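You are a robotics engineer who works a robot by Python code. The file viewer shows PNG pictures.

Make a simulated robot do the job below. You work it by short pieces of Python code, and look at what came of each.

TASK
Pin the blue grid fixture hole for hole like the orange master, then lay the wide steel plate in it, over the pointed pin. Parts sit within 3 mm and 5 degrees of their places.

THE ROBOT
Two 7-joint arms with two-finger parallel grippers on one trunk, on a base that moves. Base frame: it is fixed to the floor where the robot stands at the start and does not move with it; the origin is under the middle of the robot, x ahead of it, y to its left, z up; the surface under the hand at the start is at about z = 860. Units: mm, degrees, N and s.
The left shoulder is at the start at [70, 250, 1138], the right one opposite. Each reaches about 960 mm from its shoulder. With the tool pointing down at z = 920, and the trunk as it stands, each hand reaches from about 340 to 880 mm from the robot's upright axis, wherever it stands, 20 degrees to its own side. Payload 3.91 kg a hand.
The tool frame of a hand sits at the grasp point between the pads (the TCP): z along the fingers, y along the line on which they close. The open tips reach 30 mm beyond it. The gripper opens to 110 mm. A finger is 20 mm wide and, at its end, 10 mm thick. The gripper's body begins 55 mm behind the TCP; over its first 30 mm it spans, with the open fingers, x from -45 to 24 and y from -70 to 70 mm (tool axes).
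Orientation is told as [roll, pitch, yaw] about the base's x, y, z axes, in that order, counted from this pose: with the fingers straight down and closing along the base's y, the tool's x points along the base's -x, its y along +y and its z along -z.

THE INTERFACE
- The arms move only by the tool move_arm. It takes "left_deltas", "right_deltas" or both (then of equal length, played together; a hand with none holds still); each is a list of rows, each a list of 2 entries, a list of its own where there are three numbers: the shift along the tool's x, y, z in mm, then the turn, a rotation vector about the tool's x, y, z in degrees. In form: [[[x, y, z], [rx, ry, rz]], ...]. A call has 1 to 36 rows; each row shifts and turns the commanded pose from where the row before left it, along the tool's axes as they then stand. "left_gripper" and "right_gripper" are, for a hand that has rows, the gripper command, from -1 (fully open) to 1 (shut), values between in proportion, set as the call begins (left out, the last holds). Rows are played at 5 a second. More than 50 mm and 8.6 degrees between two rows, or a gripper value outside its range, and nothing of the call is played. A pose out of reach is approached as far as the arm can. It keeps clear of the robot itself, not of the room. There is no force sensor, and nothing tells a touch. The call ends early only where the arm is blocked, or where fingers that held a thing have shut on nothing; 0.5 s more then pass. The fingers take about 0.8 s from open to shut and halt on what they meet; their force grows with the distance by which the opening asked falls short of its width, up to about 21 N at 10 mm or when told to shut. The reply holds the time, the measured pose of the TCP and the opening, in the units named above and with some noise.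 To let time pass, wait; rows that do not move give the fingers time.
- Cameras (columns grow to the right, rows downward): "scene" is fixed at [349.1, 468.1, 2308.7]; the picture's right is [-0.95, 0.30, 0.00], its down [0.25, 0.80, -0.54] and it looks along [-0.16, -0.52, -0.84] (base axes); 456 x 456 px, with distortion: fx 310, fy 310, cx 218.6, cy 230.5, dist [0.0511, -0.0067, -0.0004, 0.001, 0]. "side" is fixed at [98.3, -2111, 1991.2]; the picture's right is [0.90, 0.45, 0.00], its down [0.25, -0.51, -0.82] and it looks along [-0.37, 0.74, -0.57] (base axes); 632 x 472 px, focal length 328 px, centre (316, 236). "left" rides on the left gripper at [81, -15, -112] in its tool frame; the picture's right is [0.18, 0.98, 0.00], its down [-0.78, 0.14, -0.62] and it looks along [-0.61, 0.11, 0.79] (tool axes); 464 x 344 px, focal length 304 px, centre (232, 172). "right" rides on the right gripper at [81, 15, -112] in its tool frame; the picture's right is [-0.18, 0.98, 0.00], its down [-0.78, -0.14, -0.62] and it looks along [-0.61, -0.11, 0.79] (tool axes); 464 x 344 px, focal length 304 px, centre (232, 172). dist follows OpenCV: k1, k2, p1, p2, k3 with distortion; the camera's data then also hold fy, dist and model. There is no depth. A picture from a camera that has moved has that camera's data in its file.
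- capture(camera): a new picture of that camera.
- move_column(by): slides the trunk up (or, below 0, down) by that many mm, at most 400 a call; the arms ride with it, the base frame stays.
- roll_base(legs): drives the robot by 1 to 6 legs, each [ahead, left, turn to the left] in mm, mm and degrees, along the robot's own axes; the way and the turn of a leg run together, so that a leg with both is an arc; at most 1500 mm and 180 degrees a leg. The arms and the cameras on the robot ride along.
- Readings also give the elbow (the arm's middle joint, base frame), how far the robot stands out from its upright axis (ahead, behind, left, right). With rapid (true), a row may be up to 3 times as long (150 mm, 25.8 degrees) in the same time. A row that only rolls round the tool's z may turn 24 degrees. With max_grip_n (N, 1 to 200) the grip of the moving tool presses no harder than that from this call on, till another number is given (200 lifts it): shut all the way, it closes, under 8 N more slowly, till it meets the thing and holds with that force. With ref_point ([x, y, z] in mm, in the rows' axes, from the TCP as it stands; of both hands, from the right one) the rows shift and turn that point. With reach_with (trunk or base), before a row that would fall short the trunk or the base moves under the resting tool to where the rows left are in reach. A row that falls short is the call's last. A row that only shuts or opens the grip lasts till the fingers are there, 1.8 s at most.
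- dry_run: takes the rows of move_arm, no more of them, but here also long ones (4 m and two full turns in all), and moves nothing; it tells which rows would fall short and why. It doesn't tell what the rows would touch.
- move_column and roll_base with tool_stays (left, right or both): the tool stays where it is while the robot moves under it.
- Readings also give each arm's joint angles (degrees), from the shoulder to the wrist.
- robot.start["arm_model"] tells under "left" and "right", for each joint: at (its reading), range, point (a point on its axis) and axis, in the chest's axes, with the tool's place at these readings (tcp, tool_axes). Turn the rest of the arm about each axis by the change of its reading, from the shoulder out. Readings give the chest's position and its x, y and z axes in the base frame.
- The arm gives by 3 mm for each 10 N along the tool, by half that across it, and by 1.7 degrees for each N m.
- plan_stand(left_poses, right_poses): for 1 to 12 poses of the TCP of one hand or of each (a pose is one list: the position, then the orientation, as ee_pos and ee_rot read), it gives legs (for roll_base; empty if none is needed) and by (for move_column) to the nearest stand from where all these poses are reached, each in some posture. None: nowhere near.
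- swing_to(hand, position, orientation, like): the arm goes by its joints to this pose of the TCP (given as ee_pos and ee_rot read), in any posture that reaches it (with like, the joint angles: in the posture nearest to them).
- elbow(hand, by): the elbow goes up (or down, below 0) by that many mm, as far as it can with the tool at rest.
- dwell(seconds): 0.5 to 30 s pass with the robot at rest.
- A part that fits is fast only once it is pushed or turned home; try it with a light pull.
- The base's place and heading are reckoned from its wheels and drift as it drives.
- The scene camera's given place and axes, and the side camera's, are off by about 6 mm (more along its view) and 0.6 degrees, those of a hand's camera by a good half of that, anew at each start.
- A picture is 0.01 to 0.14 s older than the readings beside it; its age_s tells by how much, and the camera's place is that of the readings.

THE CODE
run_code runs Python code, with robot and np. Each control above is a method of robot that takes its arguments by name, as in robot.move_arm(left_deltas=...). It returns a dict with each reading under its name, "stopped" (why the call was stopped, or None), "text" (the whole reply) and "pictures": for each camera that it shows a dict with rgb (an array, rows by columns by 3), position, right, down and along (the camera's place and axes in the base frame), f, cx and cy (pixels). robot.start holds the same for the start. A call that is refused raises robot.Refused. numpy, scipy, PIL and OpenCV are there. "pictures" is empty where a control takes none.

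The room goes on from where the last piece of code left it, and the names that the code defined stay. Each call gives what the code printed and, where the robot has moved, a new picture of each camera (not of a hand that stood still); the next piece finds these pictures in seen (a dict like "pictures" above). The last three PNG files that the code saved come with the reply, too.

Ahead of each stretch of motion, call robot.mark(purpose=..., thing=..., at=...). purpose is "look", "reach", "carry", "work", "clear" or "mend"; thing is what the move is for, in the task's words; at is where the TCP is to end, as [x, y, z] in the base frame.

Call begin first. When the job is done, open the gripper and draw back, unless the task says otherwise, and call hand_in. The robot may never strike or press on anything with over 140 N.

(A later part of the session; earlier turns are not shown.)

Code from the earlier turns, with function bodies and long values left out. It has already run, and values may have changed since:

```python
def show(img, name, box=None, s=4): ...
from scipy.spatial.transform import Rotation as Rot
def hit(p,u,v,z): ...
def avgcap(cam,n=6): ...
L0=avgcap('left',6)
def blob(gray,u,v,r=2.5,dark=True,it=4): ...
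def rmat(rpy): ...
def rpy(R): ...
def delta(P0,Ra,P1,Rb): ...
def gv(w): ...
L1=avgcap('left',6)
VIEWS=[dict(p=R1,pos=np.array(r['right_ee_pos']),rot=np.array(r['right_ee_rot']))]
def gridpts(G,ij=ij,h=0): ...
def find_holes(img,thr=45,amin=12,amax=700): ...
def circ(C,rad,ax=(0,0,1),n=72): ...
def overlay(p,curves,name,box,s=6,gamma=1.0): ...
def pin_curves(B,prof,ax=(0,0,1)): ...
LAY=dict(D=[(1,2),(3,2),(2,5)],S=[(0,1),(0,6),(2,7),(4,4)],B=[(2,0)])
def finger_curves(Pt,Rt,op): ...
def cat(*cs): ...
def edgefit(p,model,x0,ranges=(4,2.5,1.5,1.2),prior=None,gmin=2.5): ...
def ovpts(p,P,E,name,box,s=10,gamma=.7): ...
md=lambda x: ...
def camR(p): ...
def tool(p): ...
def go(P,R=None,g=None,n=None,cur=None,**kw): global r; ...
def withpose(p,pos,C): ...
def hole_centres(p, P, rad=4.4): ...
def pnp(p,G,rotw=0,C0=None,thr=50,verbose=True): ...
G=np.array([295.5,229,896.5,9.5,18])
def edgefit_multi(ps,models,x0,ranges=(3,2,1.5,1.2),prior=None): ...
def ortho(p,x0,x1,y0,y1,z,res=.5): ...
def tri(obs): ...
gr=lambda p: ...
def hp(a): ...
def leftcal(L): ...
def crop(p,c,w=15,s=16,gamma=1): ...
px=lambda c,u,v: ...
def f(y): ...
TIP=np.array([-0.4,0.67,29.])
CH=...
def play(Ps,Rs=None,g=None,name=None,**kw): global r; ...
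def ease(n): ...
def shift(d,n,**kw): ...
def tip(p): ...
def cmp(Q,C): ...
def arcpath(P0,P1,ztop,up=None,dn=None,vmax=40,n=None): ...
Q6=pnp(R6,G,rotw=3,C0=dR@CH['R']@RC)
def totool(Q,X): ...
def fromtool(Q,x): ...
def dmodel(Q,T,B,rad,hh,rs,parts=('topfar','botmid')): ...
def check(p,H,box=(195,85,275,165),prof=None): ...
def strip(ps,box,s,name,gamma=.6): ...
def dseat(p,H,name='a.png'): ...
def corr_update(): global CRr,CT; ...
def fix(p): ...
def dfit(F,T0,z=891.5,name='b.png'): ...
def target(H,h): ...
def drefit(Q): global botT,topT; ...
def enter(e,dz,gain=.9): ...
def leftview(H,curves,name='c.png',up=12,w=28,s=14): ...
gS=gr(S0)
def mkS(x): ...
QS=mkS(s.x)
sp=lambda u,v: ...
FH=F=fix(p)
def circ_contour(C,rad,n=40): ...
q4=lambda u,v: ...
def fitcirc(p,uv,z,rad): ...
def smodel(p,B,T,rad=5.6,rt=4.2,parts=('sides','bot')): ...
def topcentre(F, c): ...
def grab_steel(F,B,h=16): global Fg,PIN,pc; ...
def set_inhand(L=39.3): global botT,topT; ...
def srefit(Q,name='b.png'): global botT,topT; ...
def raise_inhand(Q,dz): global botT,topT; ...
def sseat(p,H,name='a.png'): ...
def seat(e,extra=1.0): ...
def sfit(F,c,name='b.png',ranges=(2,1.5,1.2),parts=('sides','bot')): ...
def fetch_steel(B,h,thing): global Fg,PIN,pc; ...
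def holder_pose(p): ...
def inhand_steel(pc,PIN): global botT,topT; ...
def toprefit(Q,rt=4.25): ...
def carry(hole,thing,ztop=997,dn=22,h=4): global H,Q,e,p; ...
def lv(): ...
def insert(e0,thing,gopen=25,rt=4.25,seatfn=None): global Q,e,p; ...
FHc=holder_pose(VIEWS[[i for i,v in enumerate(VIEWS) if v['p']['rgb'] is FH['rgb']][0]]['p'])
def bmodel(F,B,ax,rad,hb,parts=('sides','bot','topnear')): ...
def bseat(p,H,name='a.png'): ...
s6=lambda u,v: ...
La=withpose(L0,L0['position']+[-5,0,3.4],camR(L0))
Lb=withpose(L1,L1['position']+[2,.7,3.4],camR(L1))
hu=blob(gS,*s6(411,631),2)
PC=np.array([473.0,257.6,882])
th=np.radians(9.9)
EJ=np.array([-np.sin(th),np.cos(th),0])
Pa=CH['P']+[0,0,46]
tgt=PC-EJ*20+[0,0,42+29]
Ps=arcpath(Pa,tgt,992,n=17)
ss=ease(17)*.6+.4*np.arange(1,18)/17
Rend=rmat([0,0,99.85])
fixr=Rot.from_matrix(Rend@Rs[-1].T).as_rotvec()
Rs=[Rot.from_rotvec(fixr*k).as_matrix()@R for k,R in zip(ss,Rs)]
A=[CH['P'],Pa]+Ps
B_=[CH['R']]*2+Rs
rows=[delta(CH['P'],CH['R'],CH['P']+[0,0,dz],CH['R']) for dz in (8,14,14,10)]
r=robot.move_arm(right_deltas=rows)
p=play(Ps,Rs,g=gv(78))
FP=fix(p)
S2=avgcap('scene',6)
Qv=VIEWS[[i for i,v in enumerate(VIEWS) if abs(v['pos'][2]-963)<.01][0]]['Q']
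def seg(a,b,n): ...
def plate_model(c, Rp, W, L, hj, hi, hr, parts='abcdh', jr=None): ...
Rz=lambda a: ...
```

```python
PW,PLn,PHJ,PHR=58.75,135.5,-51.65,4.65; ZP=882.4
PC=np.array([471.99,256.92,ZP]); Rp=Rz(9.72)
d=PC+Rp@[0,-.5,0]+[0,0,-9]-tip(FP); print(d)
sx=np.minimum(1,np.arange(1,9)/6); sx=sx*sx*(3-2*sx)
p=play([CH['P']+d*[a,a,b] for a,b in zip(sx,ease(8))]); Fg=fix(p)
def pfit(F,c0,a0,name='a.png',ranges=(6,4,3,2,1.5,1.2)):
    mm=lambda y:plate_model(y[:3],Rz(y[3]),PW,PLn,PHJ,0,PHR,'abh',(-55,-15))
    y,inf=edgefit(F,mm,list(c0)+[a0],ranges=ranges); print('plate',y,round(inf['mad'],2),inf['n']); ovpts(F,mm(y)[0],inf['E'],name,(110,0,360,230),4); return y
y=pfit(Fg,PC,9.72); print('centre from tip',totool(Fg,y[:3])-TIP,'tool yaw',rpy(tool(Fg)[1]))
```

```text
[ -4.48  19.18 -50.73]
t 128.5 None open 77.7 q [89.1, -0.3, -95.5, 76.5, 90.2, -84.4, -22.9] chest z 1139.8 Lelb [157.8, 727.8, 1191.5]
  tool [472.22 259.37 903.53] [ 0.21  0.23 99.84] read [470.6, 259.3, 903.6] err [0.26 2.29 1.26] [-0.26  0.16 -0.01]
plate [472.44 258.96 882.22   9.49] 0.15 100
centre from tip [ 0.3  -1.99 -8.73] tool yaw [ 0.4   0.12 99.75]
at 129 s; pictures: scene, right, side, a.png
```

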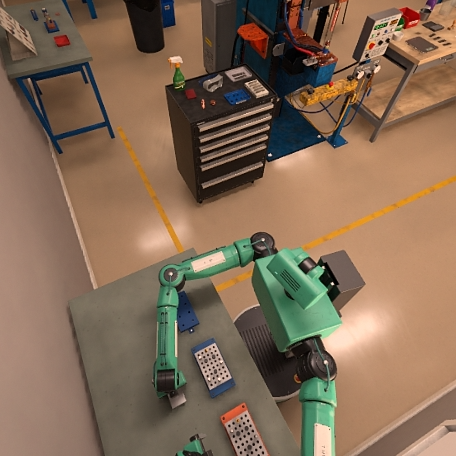

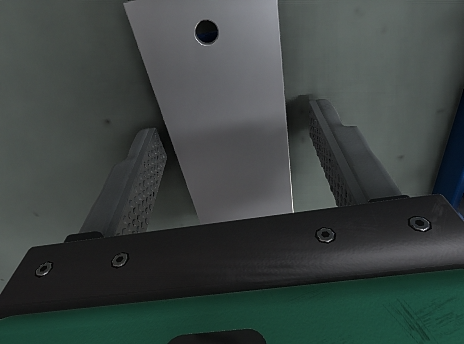

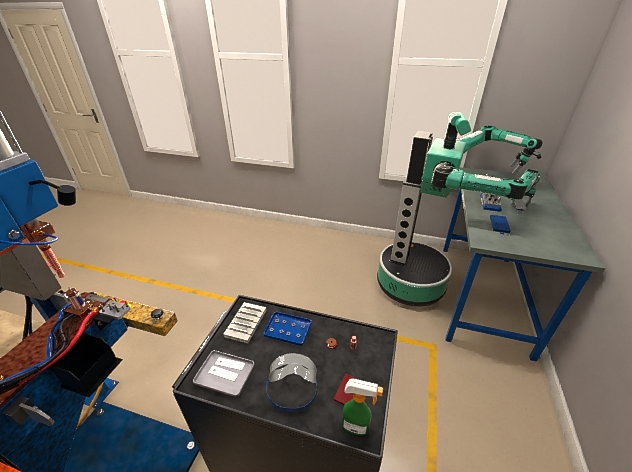

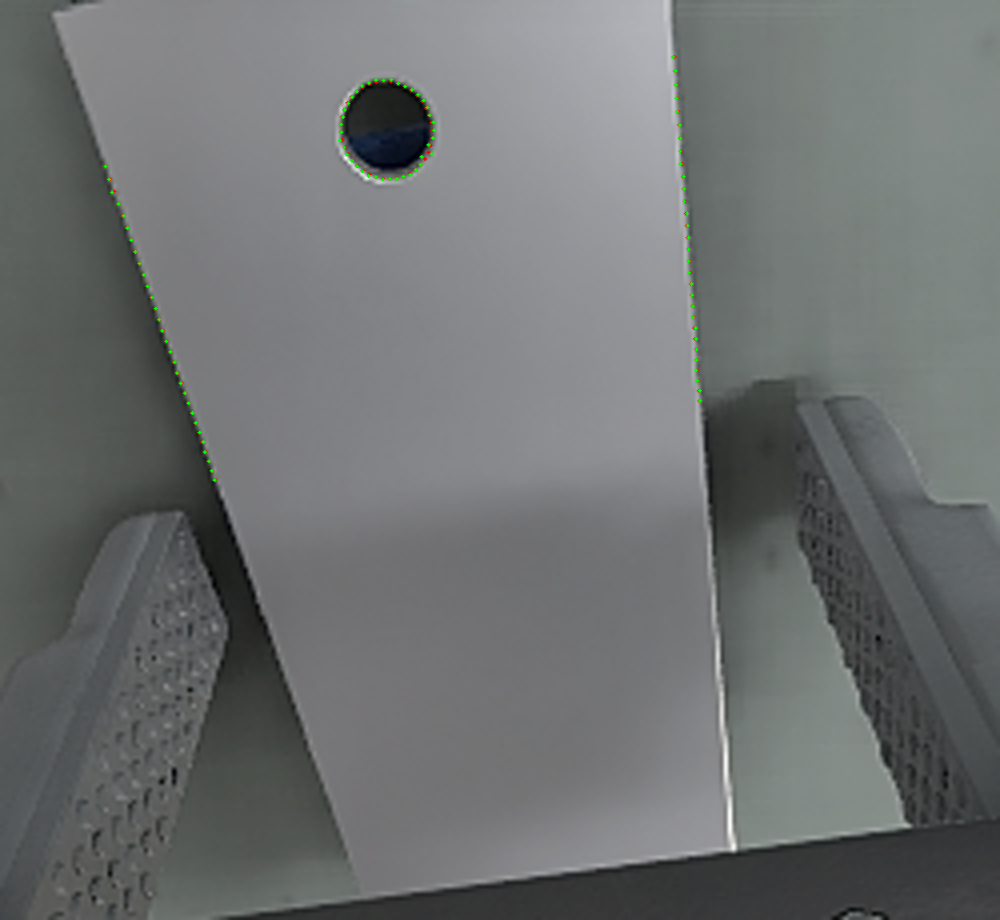

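```python
lat=CH['R']@[0,-1.5,0]
pc=play([CH['P']+lat]*4,g=1); Fc=fix(pc); y=pfit(Fc,y[:3],y[3])
P_,R_=tool(Fc); plC=R_.T@(y[:3]-P_); plR=R_.T@Rz(y[3]); print(plC,rpy(R_)[2]-y[3])
```

```text
t 129.4 None open 58.3 q [89.0, -0.6, -95.5, 76.0, 90.2, -84.6, -23.1] chest z 1139.8 Lelb [157.8, 727.8, 1191.5]
  tool [472.6  258.98 902.89] [ 0.25  0.32 99.82] read [472.2, 260.1, 904.1] err [-0.84  1.64  0.62] [-0.35  0.19 -0.03]
plate [470.72 258.29 881.72   9.73] 0.1 100
[-0.21  0.79 20.15] 89.99880562141139
at 129 s; pictures: scene, right, side, a.png
```

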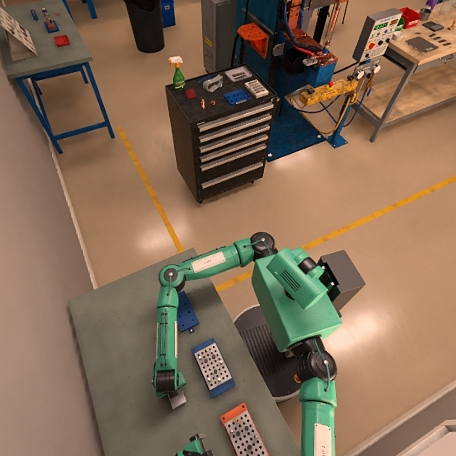

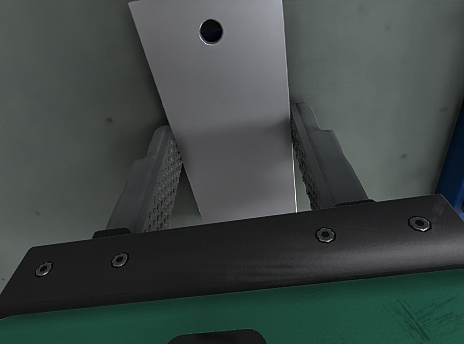

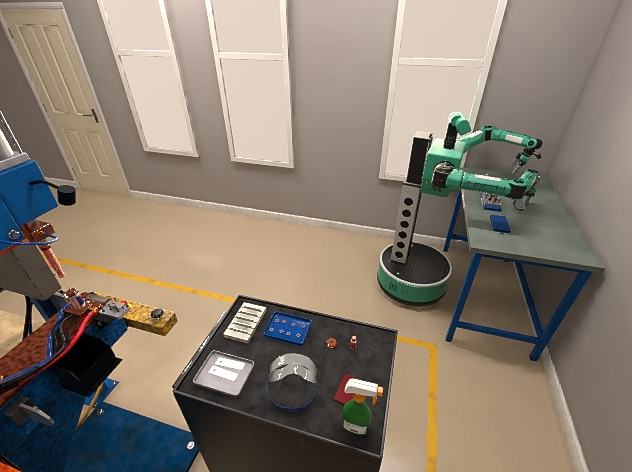

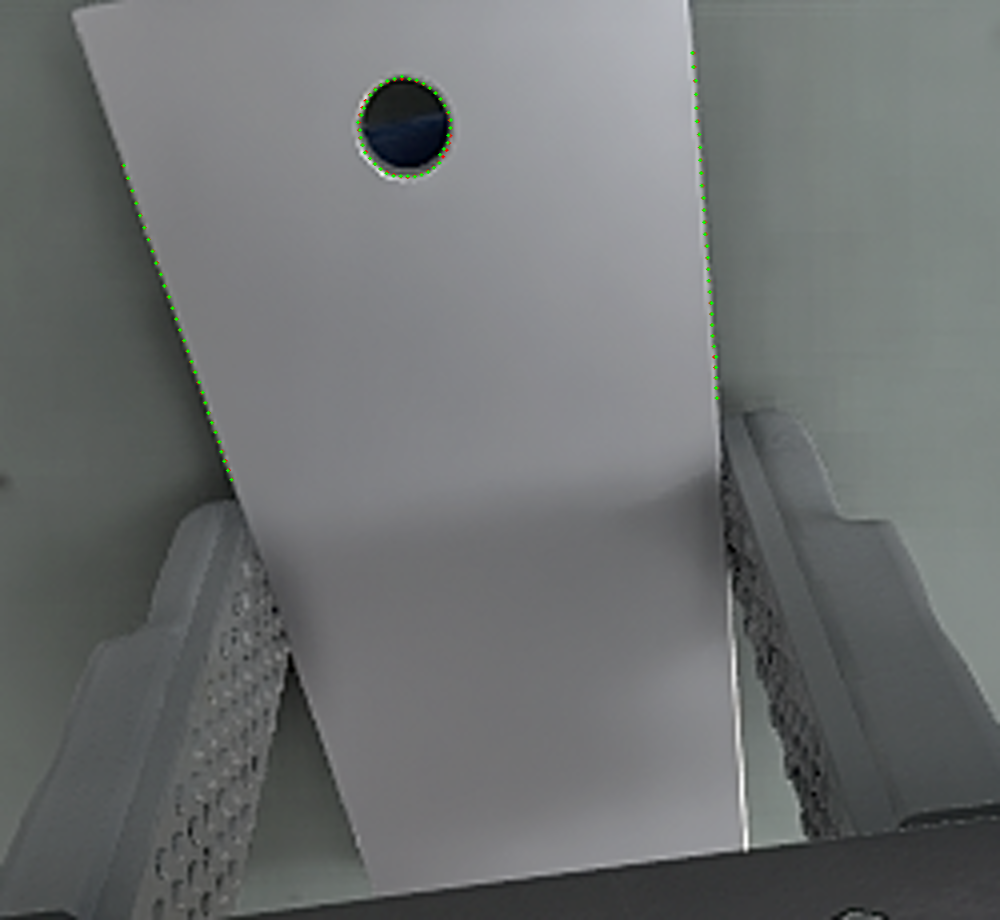

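```python
HB=gridpts(G,[(2,0)])[0]; RG=Rz(9.5); Cg=HB+RG@[0,-PHJ,0]
R1_=Rz(-.27)@CH['R']; P1=Cg+[0,0,50]-R1_@plC-[-.3,.6,0]
Ps=arcpath(CH['P'],P1,988,up=CH['P'][2]+45,dn=P1[2]+10,n=18)+[P1]; Rs=[Rz(-.27*k)@CH['R'] for k in list(ease(18))+[1]]
robot.mark(purpose='carry',thing='wide steel plate into the blue grid fixture, over the pointed pin',at=(P1-[0,0,29]).tolist())
p=play(Ps,Rs); F=fix(p)
print(find_holes(p['rgb'],50).round(1))
def gridcurves():
    cv=[(circ(X,4.4),(0,255,0)) for X in gridpts(G) ]
    for h in LAY['S']: cv+=pin_curves(gridpts(G,[h])[0],[(0,6),(38.8,4.25)])
    return cv+pin_curves(HB,[(43,1.1),(32,4)])
overlay(F,gridcurves(),'a.png',(60,0,400,230),3.5); show(p['rgb'],'b.png',(60,0,400,230),3.5)
Lx=avgcap('left',8); show(Lx['rgb'],'c.png',(364,100,464,240),7)
```

```text
t 133.3 None open 58.3 q [96.5, 6.5, -92.2, 110.3, 95.3, -86.7, 3.8] chest z 1137.1 Lelb [160.4, 727.4, 1189.6]
  tool [299.24 219.58 969.08] [ 0.25  0.47 99.68] read [298.6, 220.1, 967.9] err [0.76 2.45 2.43] [-0.5   0.16  0.1 ]
[[ 31.  153.8   6.9  10.3   0.2]]
at 133 s; pictures: scene, right, side, a.png, b.png, c.png
```

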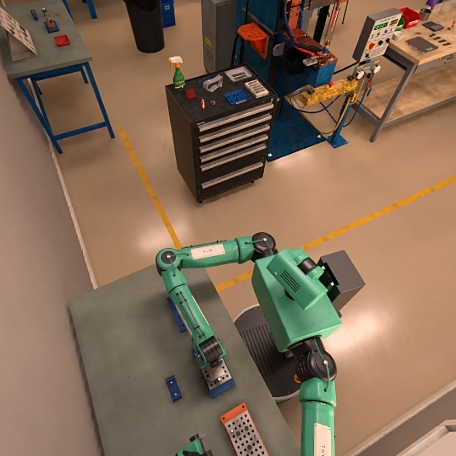

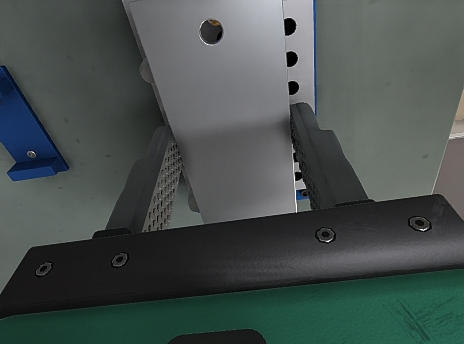

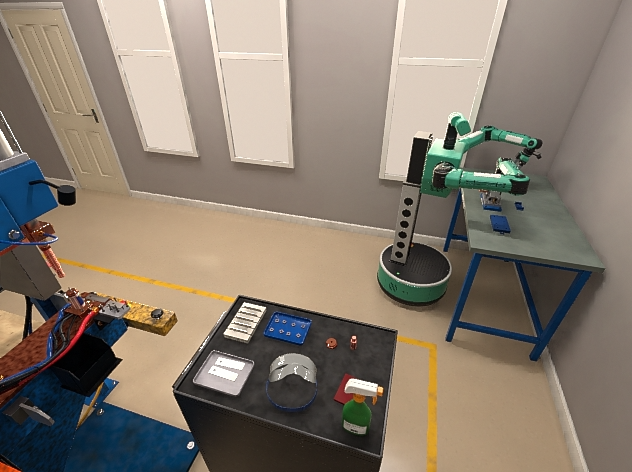

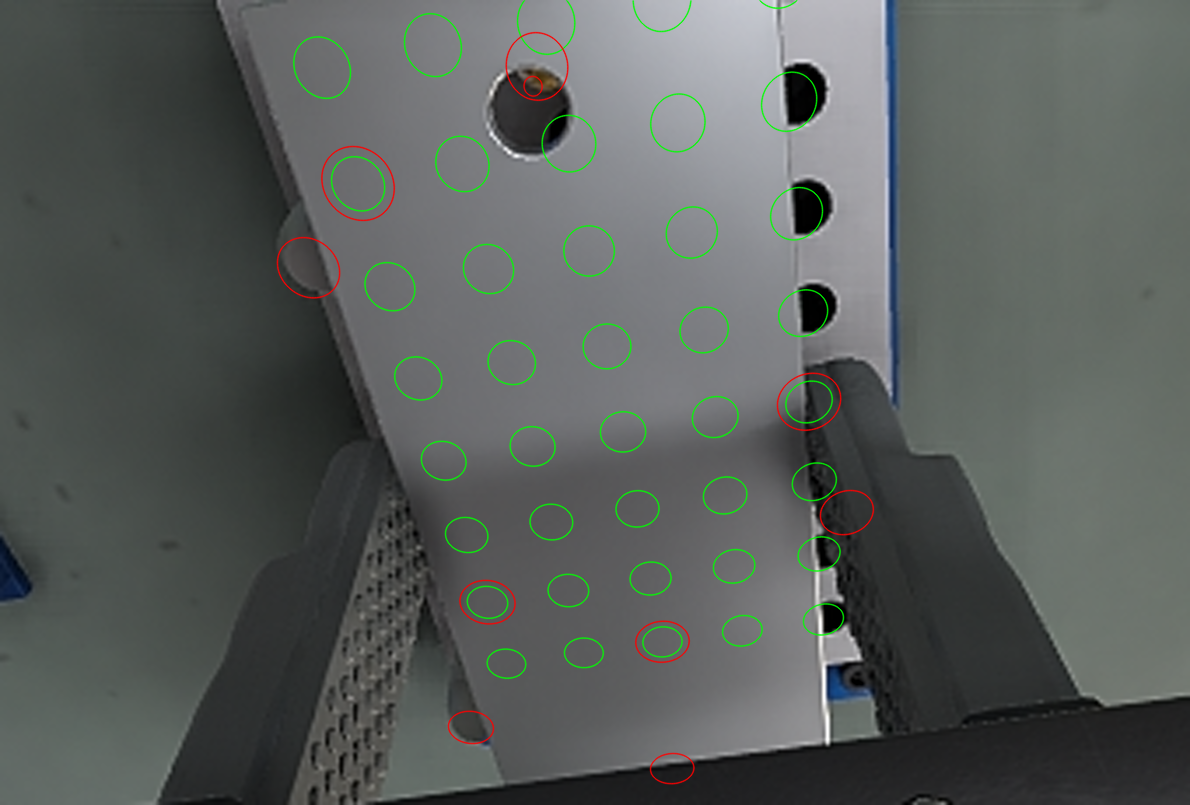

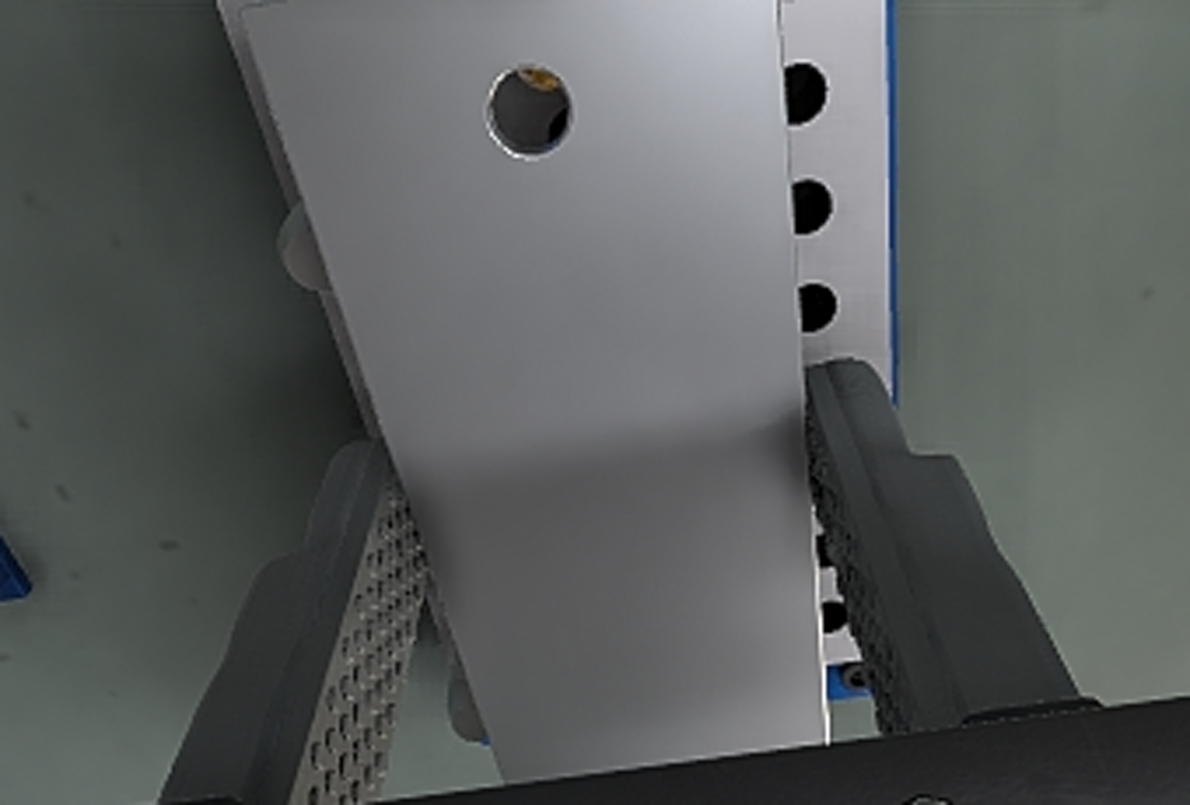

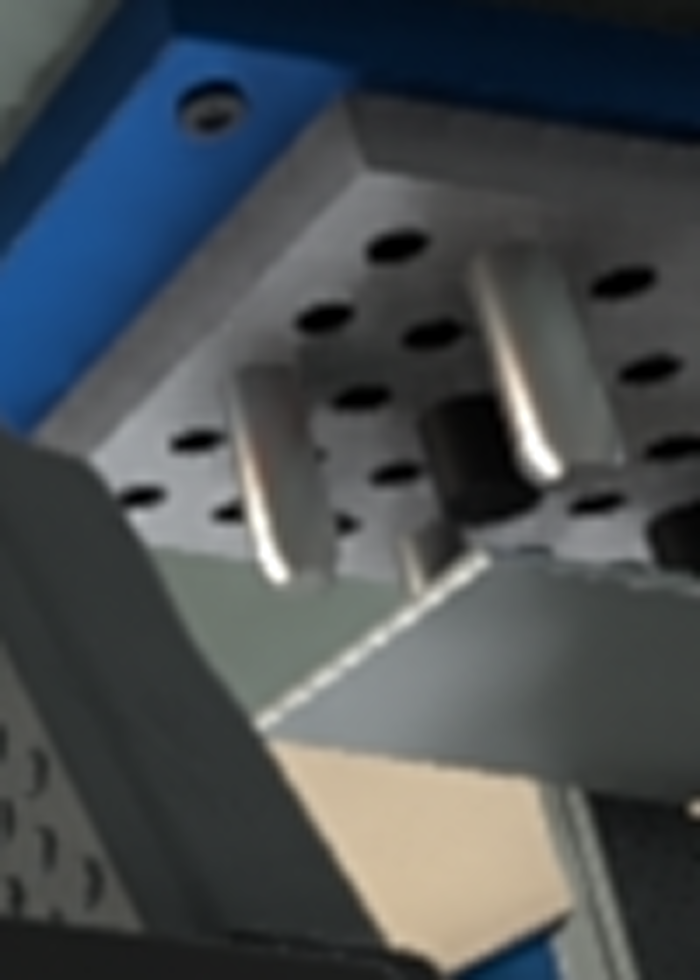

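```python
Gc=G[:3]
# grid block half width from an earlier grid-tied view
mmE=lambda y:cat(seg(Gc+RG@[y[0],10,0],Gc+RG@[y[0],70,0],25),seg(Gc+RG@[-y[1],-60,0],Gc+RG@[-y[1],60,0],25))
yE,inf=edgefit(Q6,mmE,[46,46],ranges=(4,3,2,1.5)); print(yE,inf['mad'])
def harc(C,rad,a0,a1,n=16):
    t=np.radians(np.linspace(a0,a1,n))[:,None]; a,b=RG[:,0],RG[:,1]; return C+rad*(np.cos(t)*a+np.sin(t)*b),-np.sin(t)*a+np.cos(t)*b
def grid_pose(p,js=(1,2,3,7),x0=np.zeros(6),name='a.png',ranges=(4,3,2,1.5,1.2)):
    F=fix(p); P0,T0=cat(*[harc(gridpts(G,[(4,j)])[0],4.42,105,255) for j in js],harc(gridpts(G,[(0,1)],38.7)[0],4.25,0,100,10))
    def mm(x):
        Rr=Rot.from_rotvec(x[3:],degrees=True).as_matrix(); return (P0-Gc)@Rr.T+Gc+x[:3],T0@Rr.T
    x,inf=edgefit(F,mm,x0,ranges=ranges,prior=lambda x:np.r_[x[:3]/8,x[3:5]/.3,x[5]/1.]); print('grid fit',x,round(inf['mad'],2),inf['n'])
    ovpts(F,mm(x)[0],inf['E'],name,(110,0,360,230),4)
    Ri=Rot.from_rotvec(x[3:],degrees=True).as_matrix().T
    return withpose(F,Ri@(F['position']-Gc-x[:3])+Gc,Ri@camR(F)),x
def plate_pose(Q,name='b.png'):
    P_,R_=tool(Q); c0=P_+R_@plC; Rp0=R_@plR
    mk=lambda y:(c0+y[:3],Rp0@Rot.from_rotvec(y[3:],degrees=True).as_matrix())
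    mm=lambda y:cat(plate_model(*mk(y),PW,PLn,PHJ,0,PHR,'abh',(-60,-15)),plate_model(*mk(y),PW,PLn,PHJ,0,PHR,'ab',(20,50)))
    y,inf=edgefit(Q,mm,np.zeros(6),ranges=(2,1.5,1.2),prior=lambda y:np.r_[y[3:5]/.3]); ovpts(Q,mm(y)[0],inf['E'],name,(110,0,360,230),4)
    c,Rp=mk(y); print('moved in hand',y,round(inf['mad'],2))
    for nm,(c_,R__) in dict(fit=(c,Rp),rigid=(c0,Rp0)).items():
        print(nm,'hole off (i,j,h)',RG.T@(c_+R__@[0,PHJ,0]-HB),'end',RG.T@(c_+R__@[0,PLn/2,0]-HB),'rot',Rot.from_matrix(RG.T@R__).as_rotvec(degrees=True))
    return c,Rp
Q,xg=grid_pose(p,x0=np.array([-1,-1.3,0,0,0,0])); c,Rp=plate_pose(Q)
def outline(c,Rp): return c+np.array([(1,1,0),(1,-1,0),(-1,-1,0),(-1,1,0)])*[PW/2,PLn/2,0]@Rp.T
QLx,_=leftcal(Lx); overlay(QLx,[outline(c,Rp)]+gridcurves()[40:],'c.png',(384,150,464,225),13)
```

```text
[49.97 47.83] 0.10989192977593279
grid fit [-1.07 -1.54  1.48 -0.04 -0.64 -0.26] 0.1 73
moved in hand [-0.04  0.04  0.05  0.18 -0.    0.  ] 0.2
fit hole off (i,j,h) [ 2.36  2.3  49.78] end [  1.61 121.7   50.15] rot [0.18 0.62 0.36]
rigid hole off (i,j,h) [ 2.39  2.26 49.89] end [  1.64 121.65  49.88] rot [-0.    0.62  0.36]
left [  5.13   0.96   4.33   0.01   0.32  -0.53 250.22 506.69   9.3 ] 0.08430776624389928 3 15
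at 133 s; pictures: a.png, b.png, c.png
```

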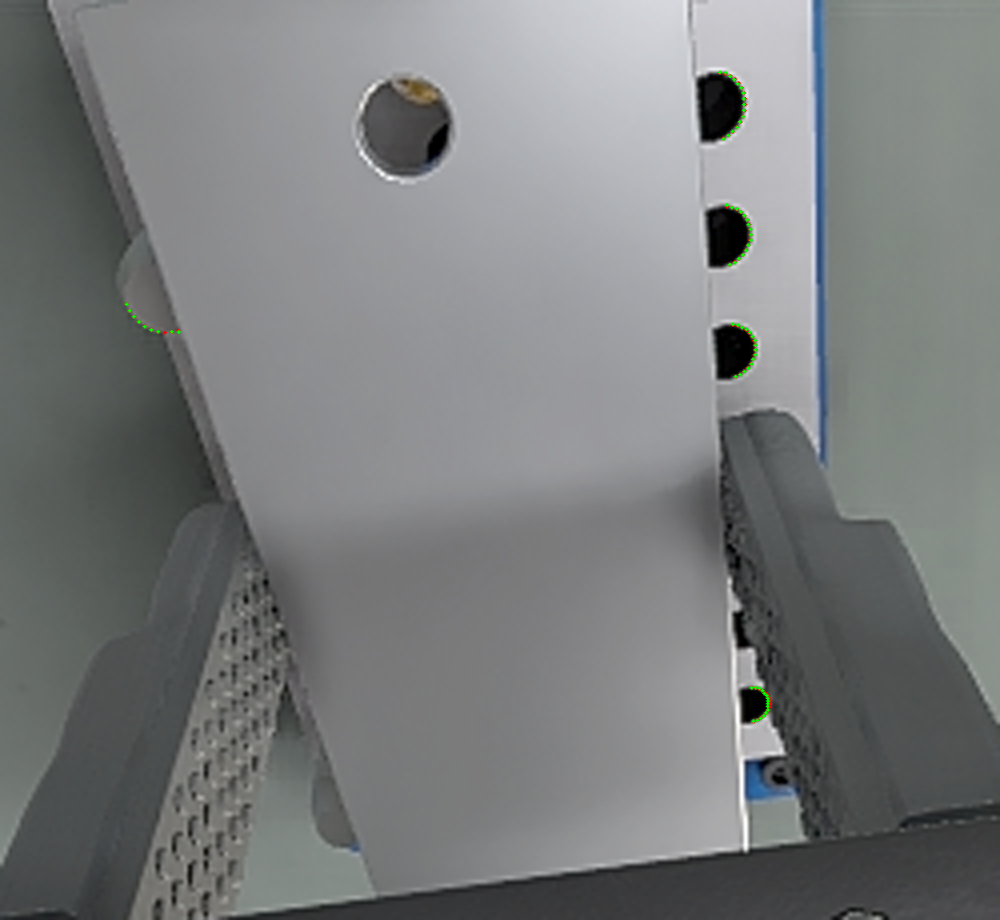

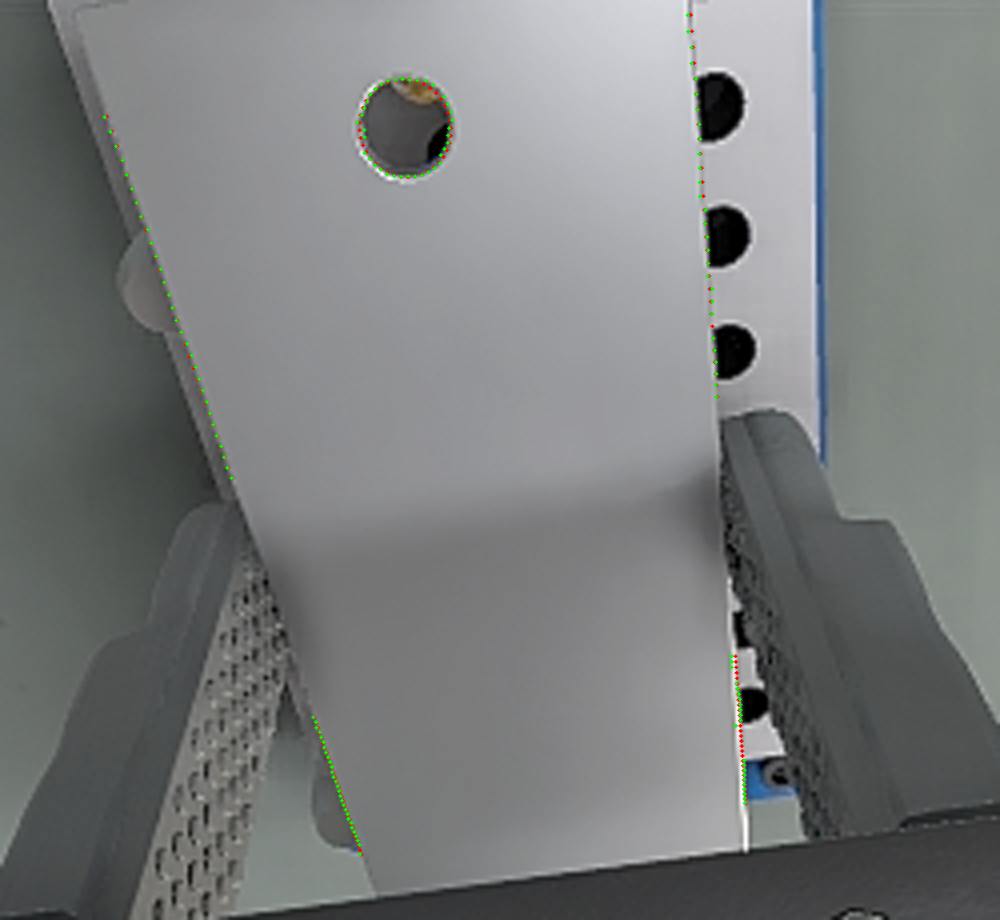

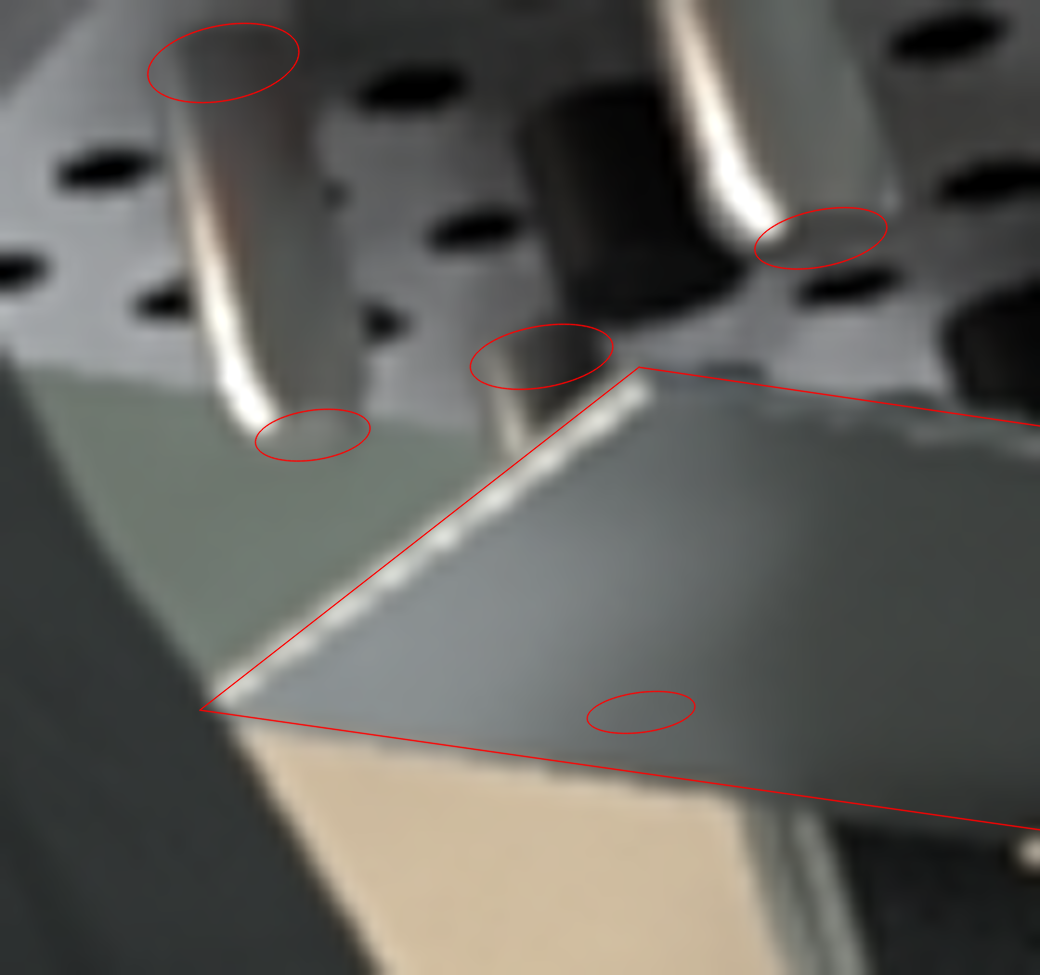

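```python
print('point seen at',RG.T@(hit(Q,110+415/4-.5,87/4-.5,G[2]+43)-HB))
d=RG@[-1.75,-2.1,0]; fr=[.6,1,1]; fz=[.15,.6,1]
p=play([CH['P']+d*a+[0,0,-7*b] for a,b in zip(fr,fz)],[Rz(-.27*a)@CH['R'] for a in fr])
Q,xg=grid_pose(p,x0=xg*[1,1,.5,0,0,0]); c,Rp=plate_pose(Q)
Lx=avgcap('left',8); QLx,_=leftcal(Lx); overlay(QLx,[outline(c,Rp)]+gridcurves()[40:],'c.png',(384,150,464,225),11)
```

```text
point seen at [ 1.08 -0.07 43.  ]
t 134.4 None open 58.3 q [96.0, 6.9, -92.8, 110.9, 94.7, -86.3, 4.5] chest z 1137.1 Lelb [160.4, 727.4, 1189.6]
  tool [299.07 214.91 962.03] [ 0.2   0.51 99.25] read [298.5, 216.7, 961.0] err [1.97 0.14 2.39] [-0.53  0.11 -0.06]
grid fit [-0.16 -2.2   0.58 -0.09 -0.11 -0.01] 0.1 74
moved in hand [-0.    0.01  0.03  0.05 -0.01 -0.07] 0.2
fit hole off (i,j,h) [-0.51 -1.48 43.83] end [  0.32 117.91  43.75] rot [-0.04  0.03 -0.4 ]
rigid hole off (i,j,h) [-0.45 -1.49 43.85] end [  0.24 117.91  43.65] rot [-0.09  0.05 -0.33]
left [  1.88   1.42   4.36   0.21   0.28   0.04 247.65 505.28  10.03] 0.06750165810073071 1 15
at 134 s; pictures: scene, right, side, a.png, b.png, c.png
```

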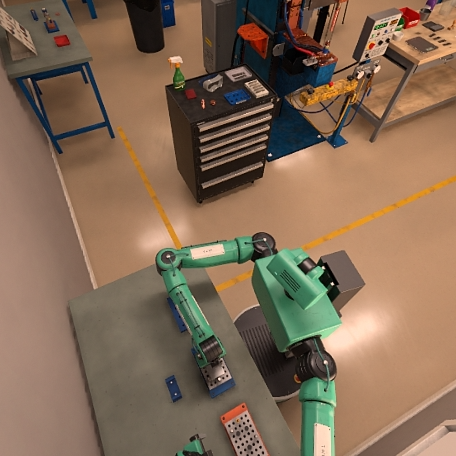

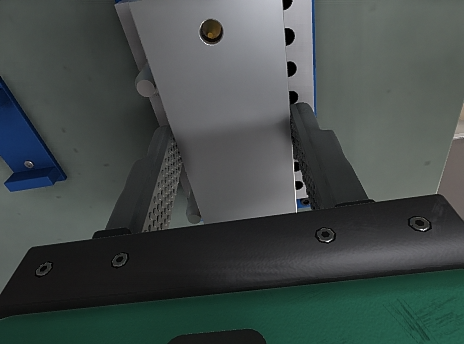

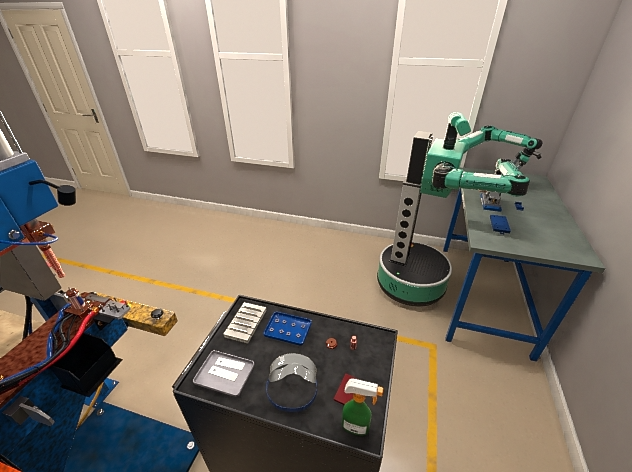

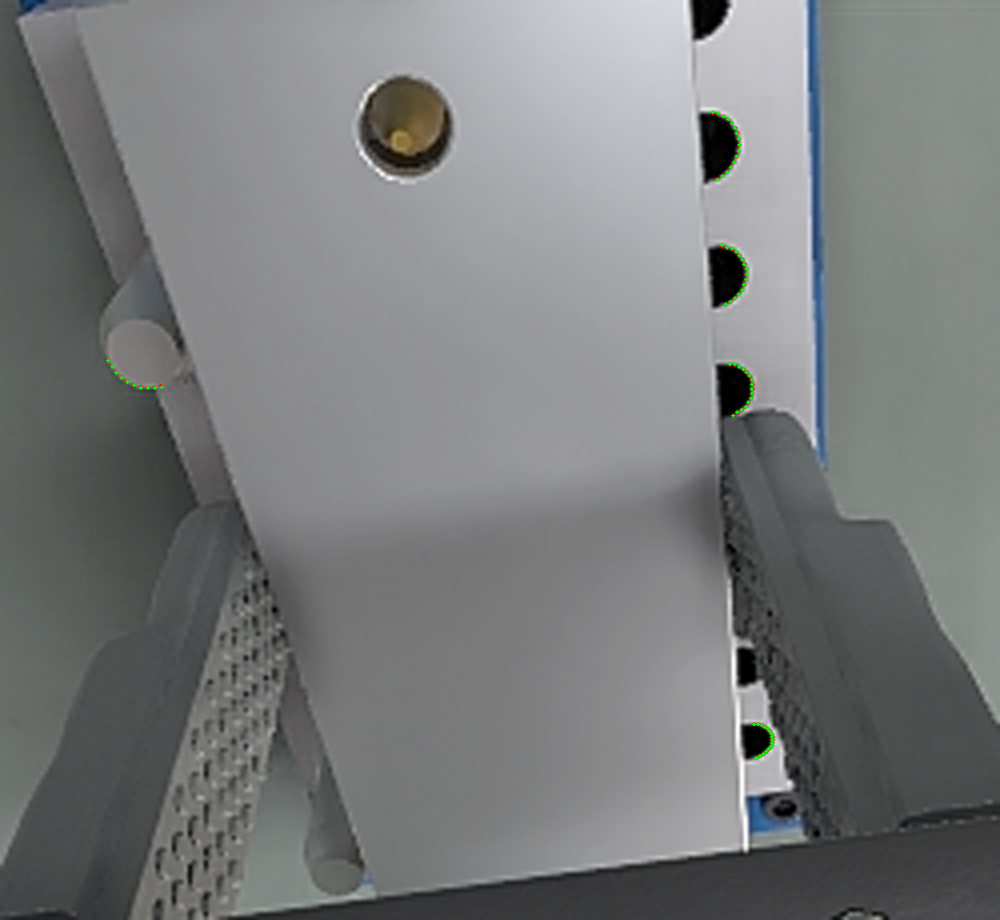

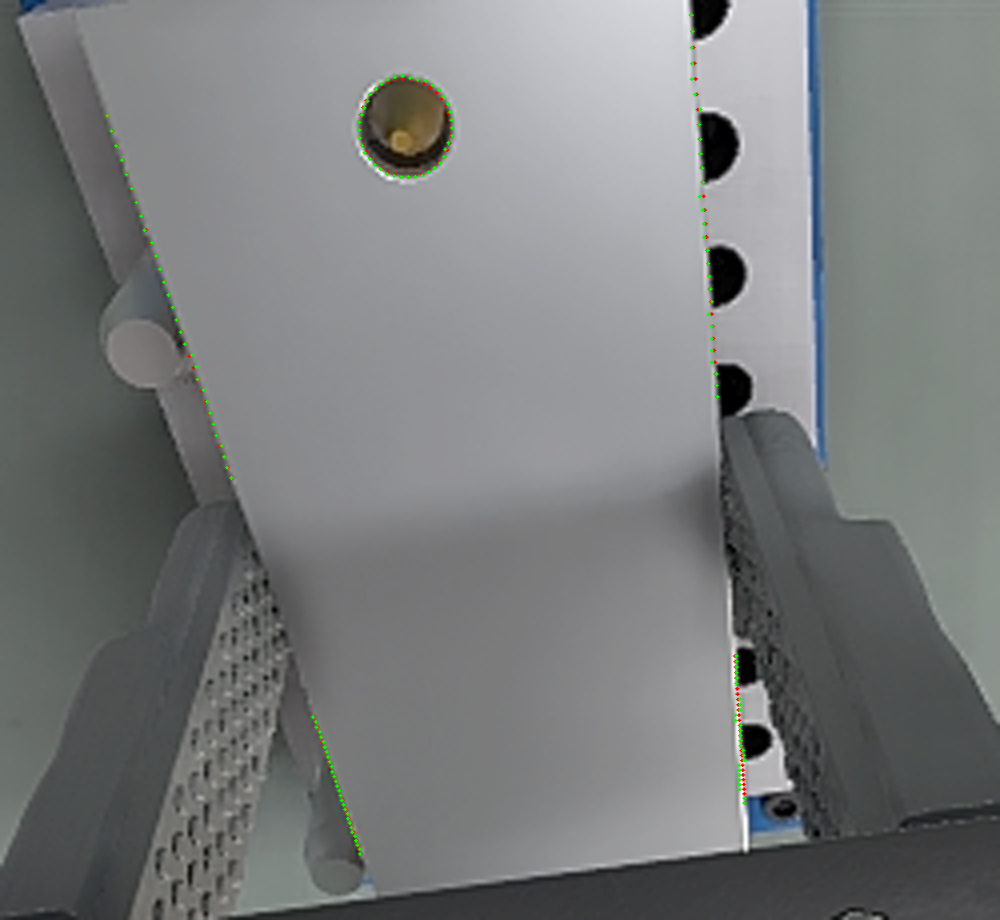

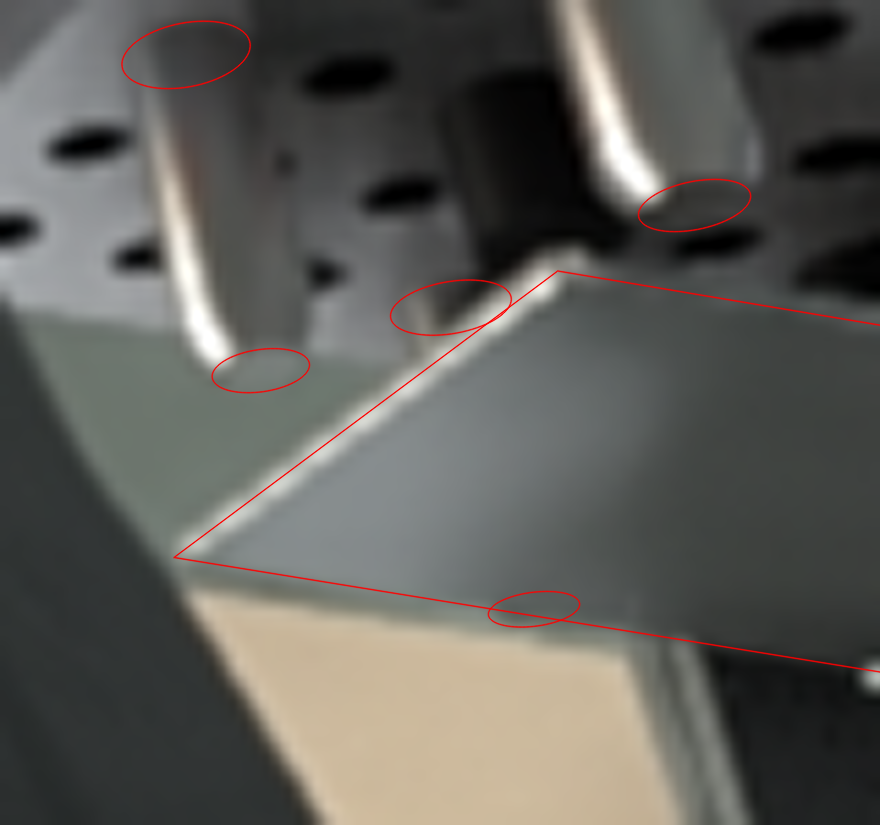

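```python
d=RG@[.2,1.05,0]; fr=[.8,1,1]; fz=[.15,.6,1]
p=play([CH['P']+d*a+[0,0,-6.5*b] for a,b in zip(fr,fz)],[Rz(.2*a)@CH['R'] for a in fr])
Q,xg=grid_pose(p,js=(1,2,7),x0=xg*[1,1,.5,0,0,0]); c,Rp=plate_pose(Q)
```

```text
t 135.5 None open 58.3 q [95.4, 6.7, -93.3, 110.8, 93.9, -85.9, 4.5] chest z 1137.1 Lelb [160.4, 727.4, 1189.6]
  tool [298.18 216.55 954.83] [ 0.28  0.42 99.17] read [299.0, 217.7, 956.0] err [1.05 0.71 1.69] [-0.46  0.21 -0.34]
grid fit [-1.4  -1.44 -0.16 -0.06 -0.05 -0.12] 0.1 58
moved in hand [-0.05 -0.    0.18  0.34 -0.02  0.01] 0.19
fit hole off (i,j,h) [-0.03 -0.61 37.22] end [  0.57 118.79  37.84] rot [ 0.3   0.06 -0.29]
rigid hole off (i,j,h) [ 0.01 -0.61 37.34] end [  0.62 118.79  37.26] rot [-0.04  0.08 -0.29]
at 135 s; pictures: scene, right, side, a.png, b.png
```

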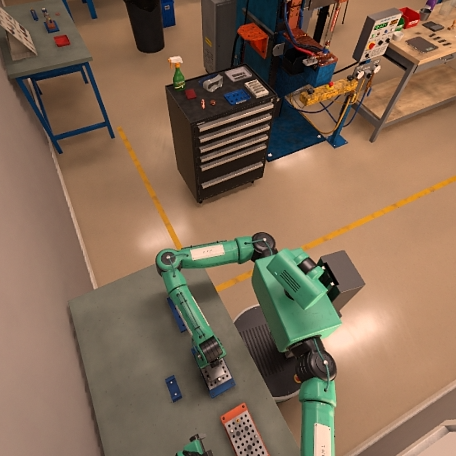

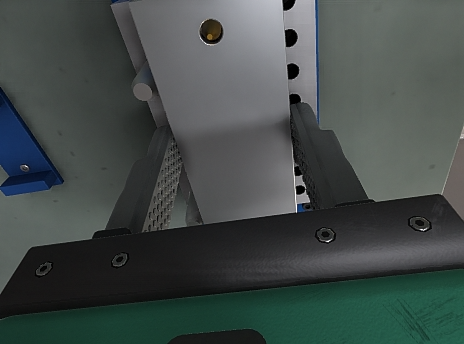

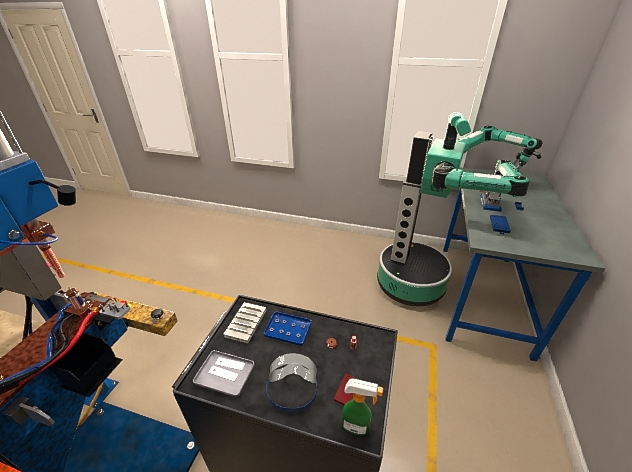

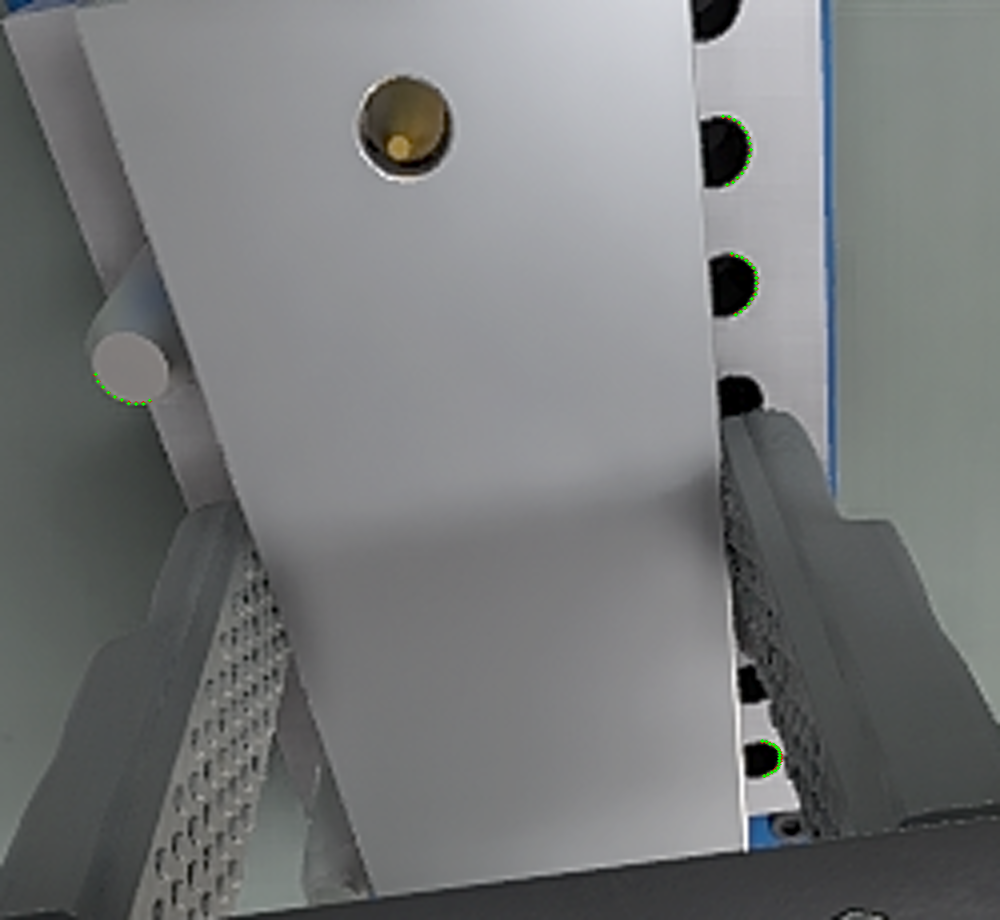

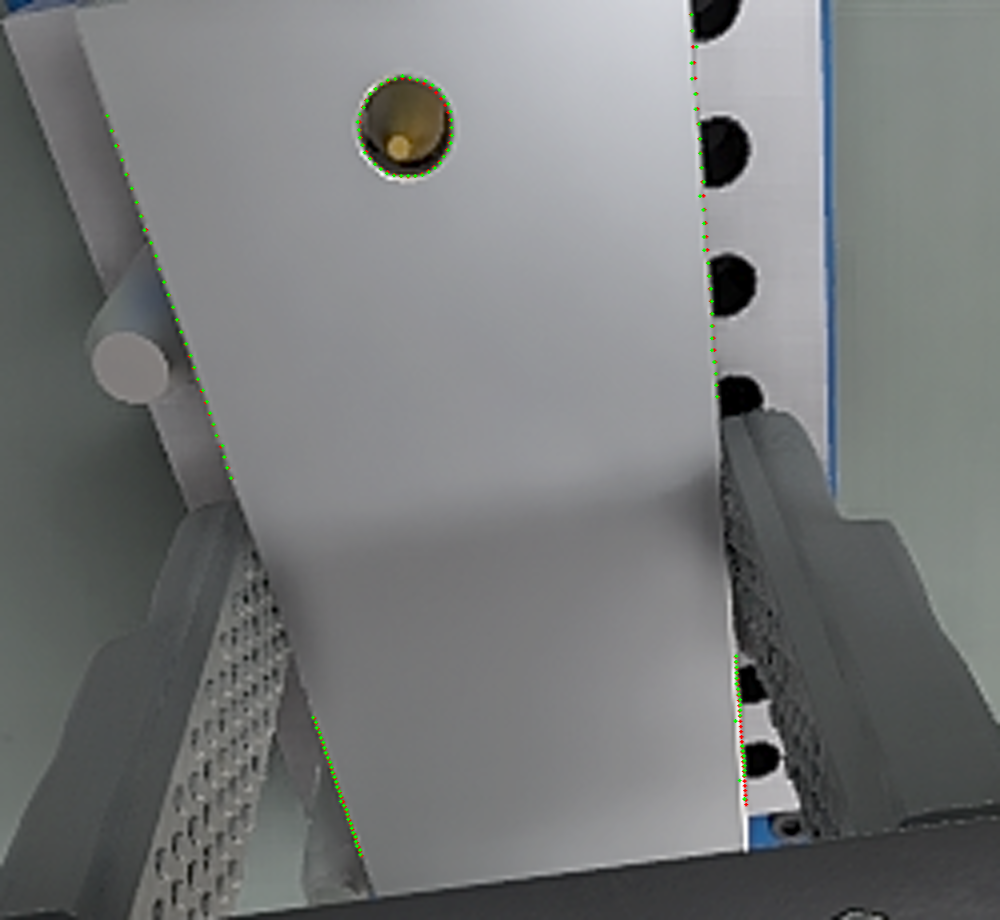

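```python
d=RG@[-.25,.3,0]; fr=[.8,1,1,1]; fz=[.1,.4,.75,1]
p=play([CH['P']+d*a+[0,0,-10*b] for a,b in zip(fr,fz)],[Rz(.22*a)@CH['R'] for a in fr])
Q,xg=grid_pose(p,js=(1,2,7),x0=xg*[1,1,.5,0,0,0]); c,Rp=plate_pose(Q)
Lx=avgcap('left',8); QLx,_=leftcal(Lx); overlay(QLx,[outline(c,Rp)],'c.png',(384,140,464,215),11)
```

```text
t 136.8 None open 58.3 q [94.4, 6.9, -94.1, 111.1, 92.5, -85.0, 4.3] chest z 1137.1 Lelb [160.4, 727.4, 1189.6]
  tool [297.95 215.5  944.2 ] [ 0.03  0.13 99.82] read [298.0, 218.3, 944.1] err [ 1.12 -0.59  1.06] [-0.14  0.01  0.09]
grid fit [-0.48 -2.51 -0.12 -0.1  -0.04  0.03] 0.1 58
moved in hand [-0.01 -0.09  0.1   0.2  -0.04 -0.02] 0.2
fit hole off (i,j,h) [-0.67 -0.41 26.28] end [ -1.04 118.99  27.3 ] rot [ 0.49 -0.22  0.18]
rigid hole off (i,j,h) [-0.63 -0.32 26.37] end [ -1.05 119.08  26.96] rot [ 0.29 -0.19  0.2 ]
left [  3.6   -0.03   4.66   0.21   0.24  -0.39 249.21 505.85   9.6 ] 0.06344631142283416 1 15
at 137 s; pictures: scene, right, side, a.png, b.png, c.png
```

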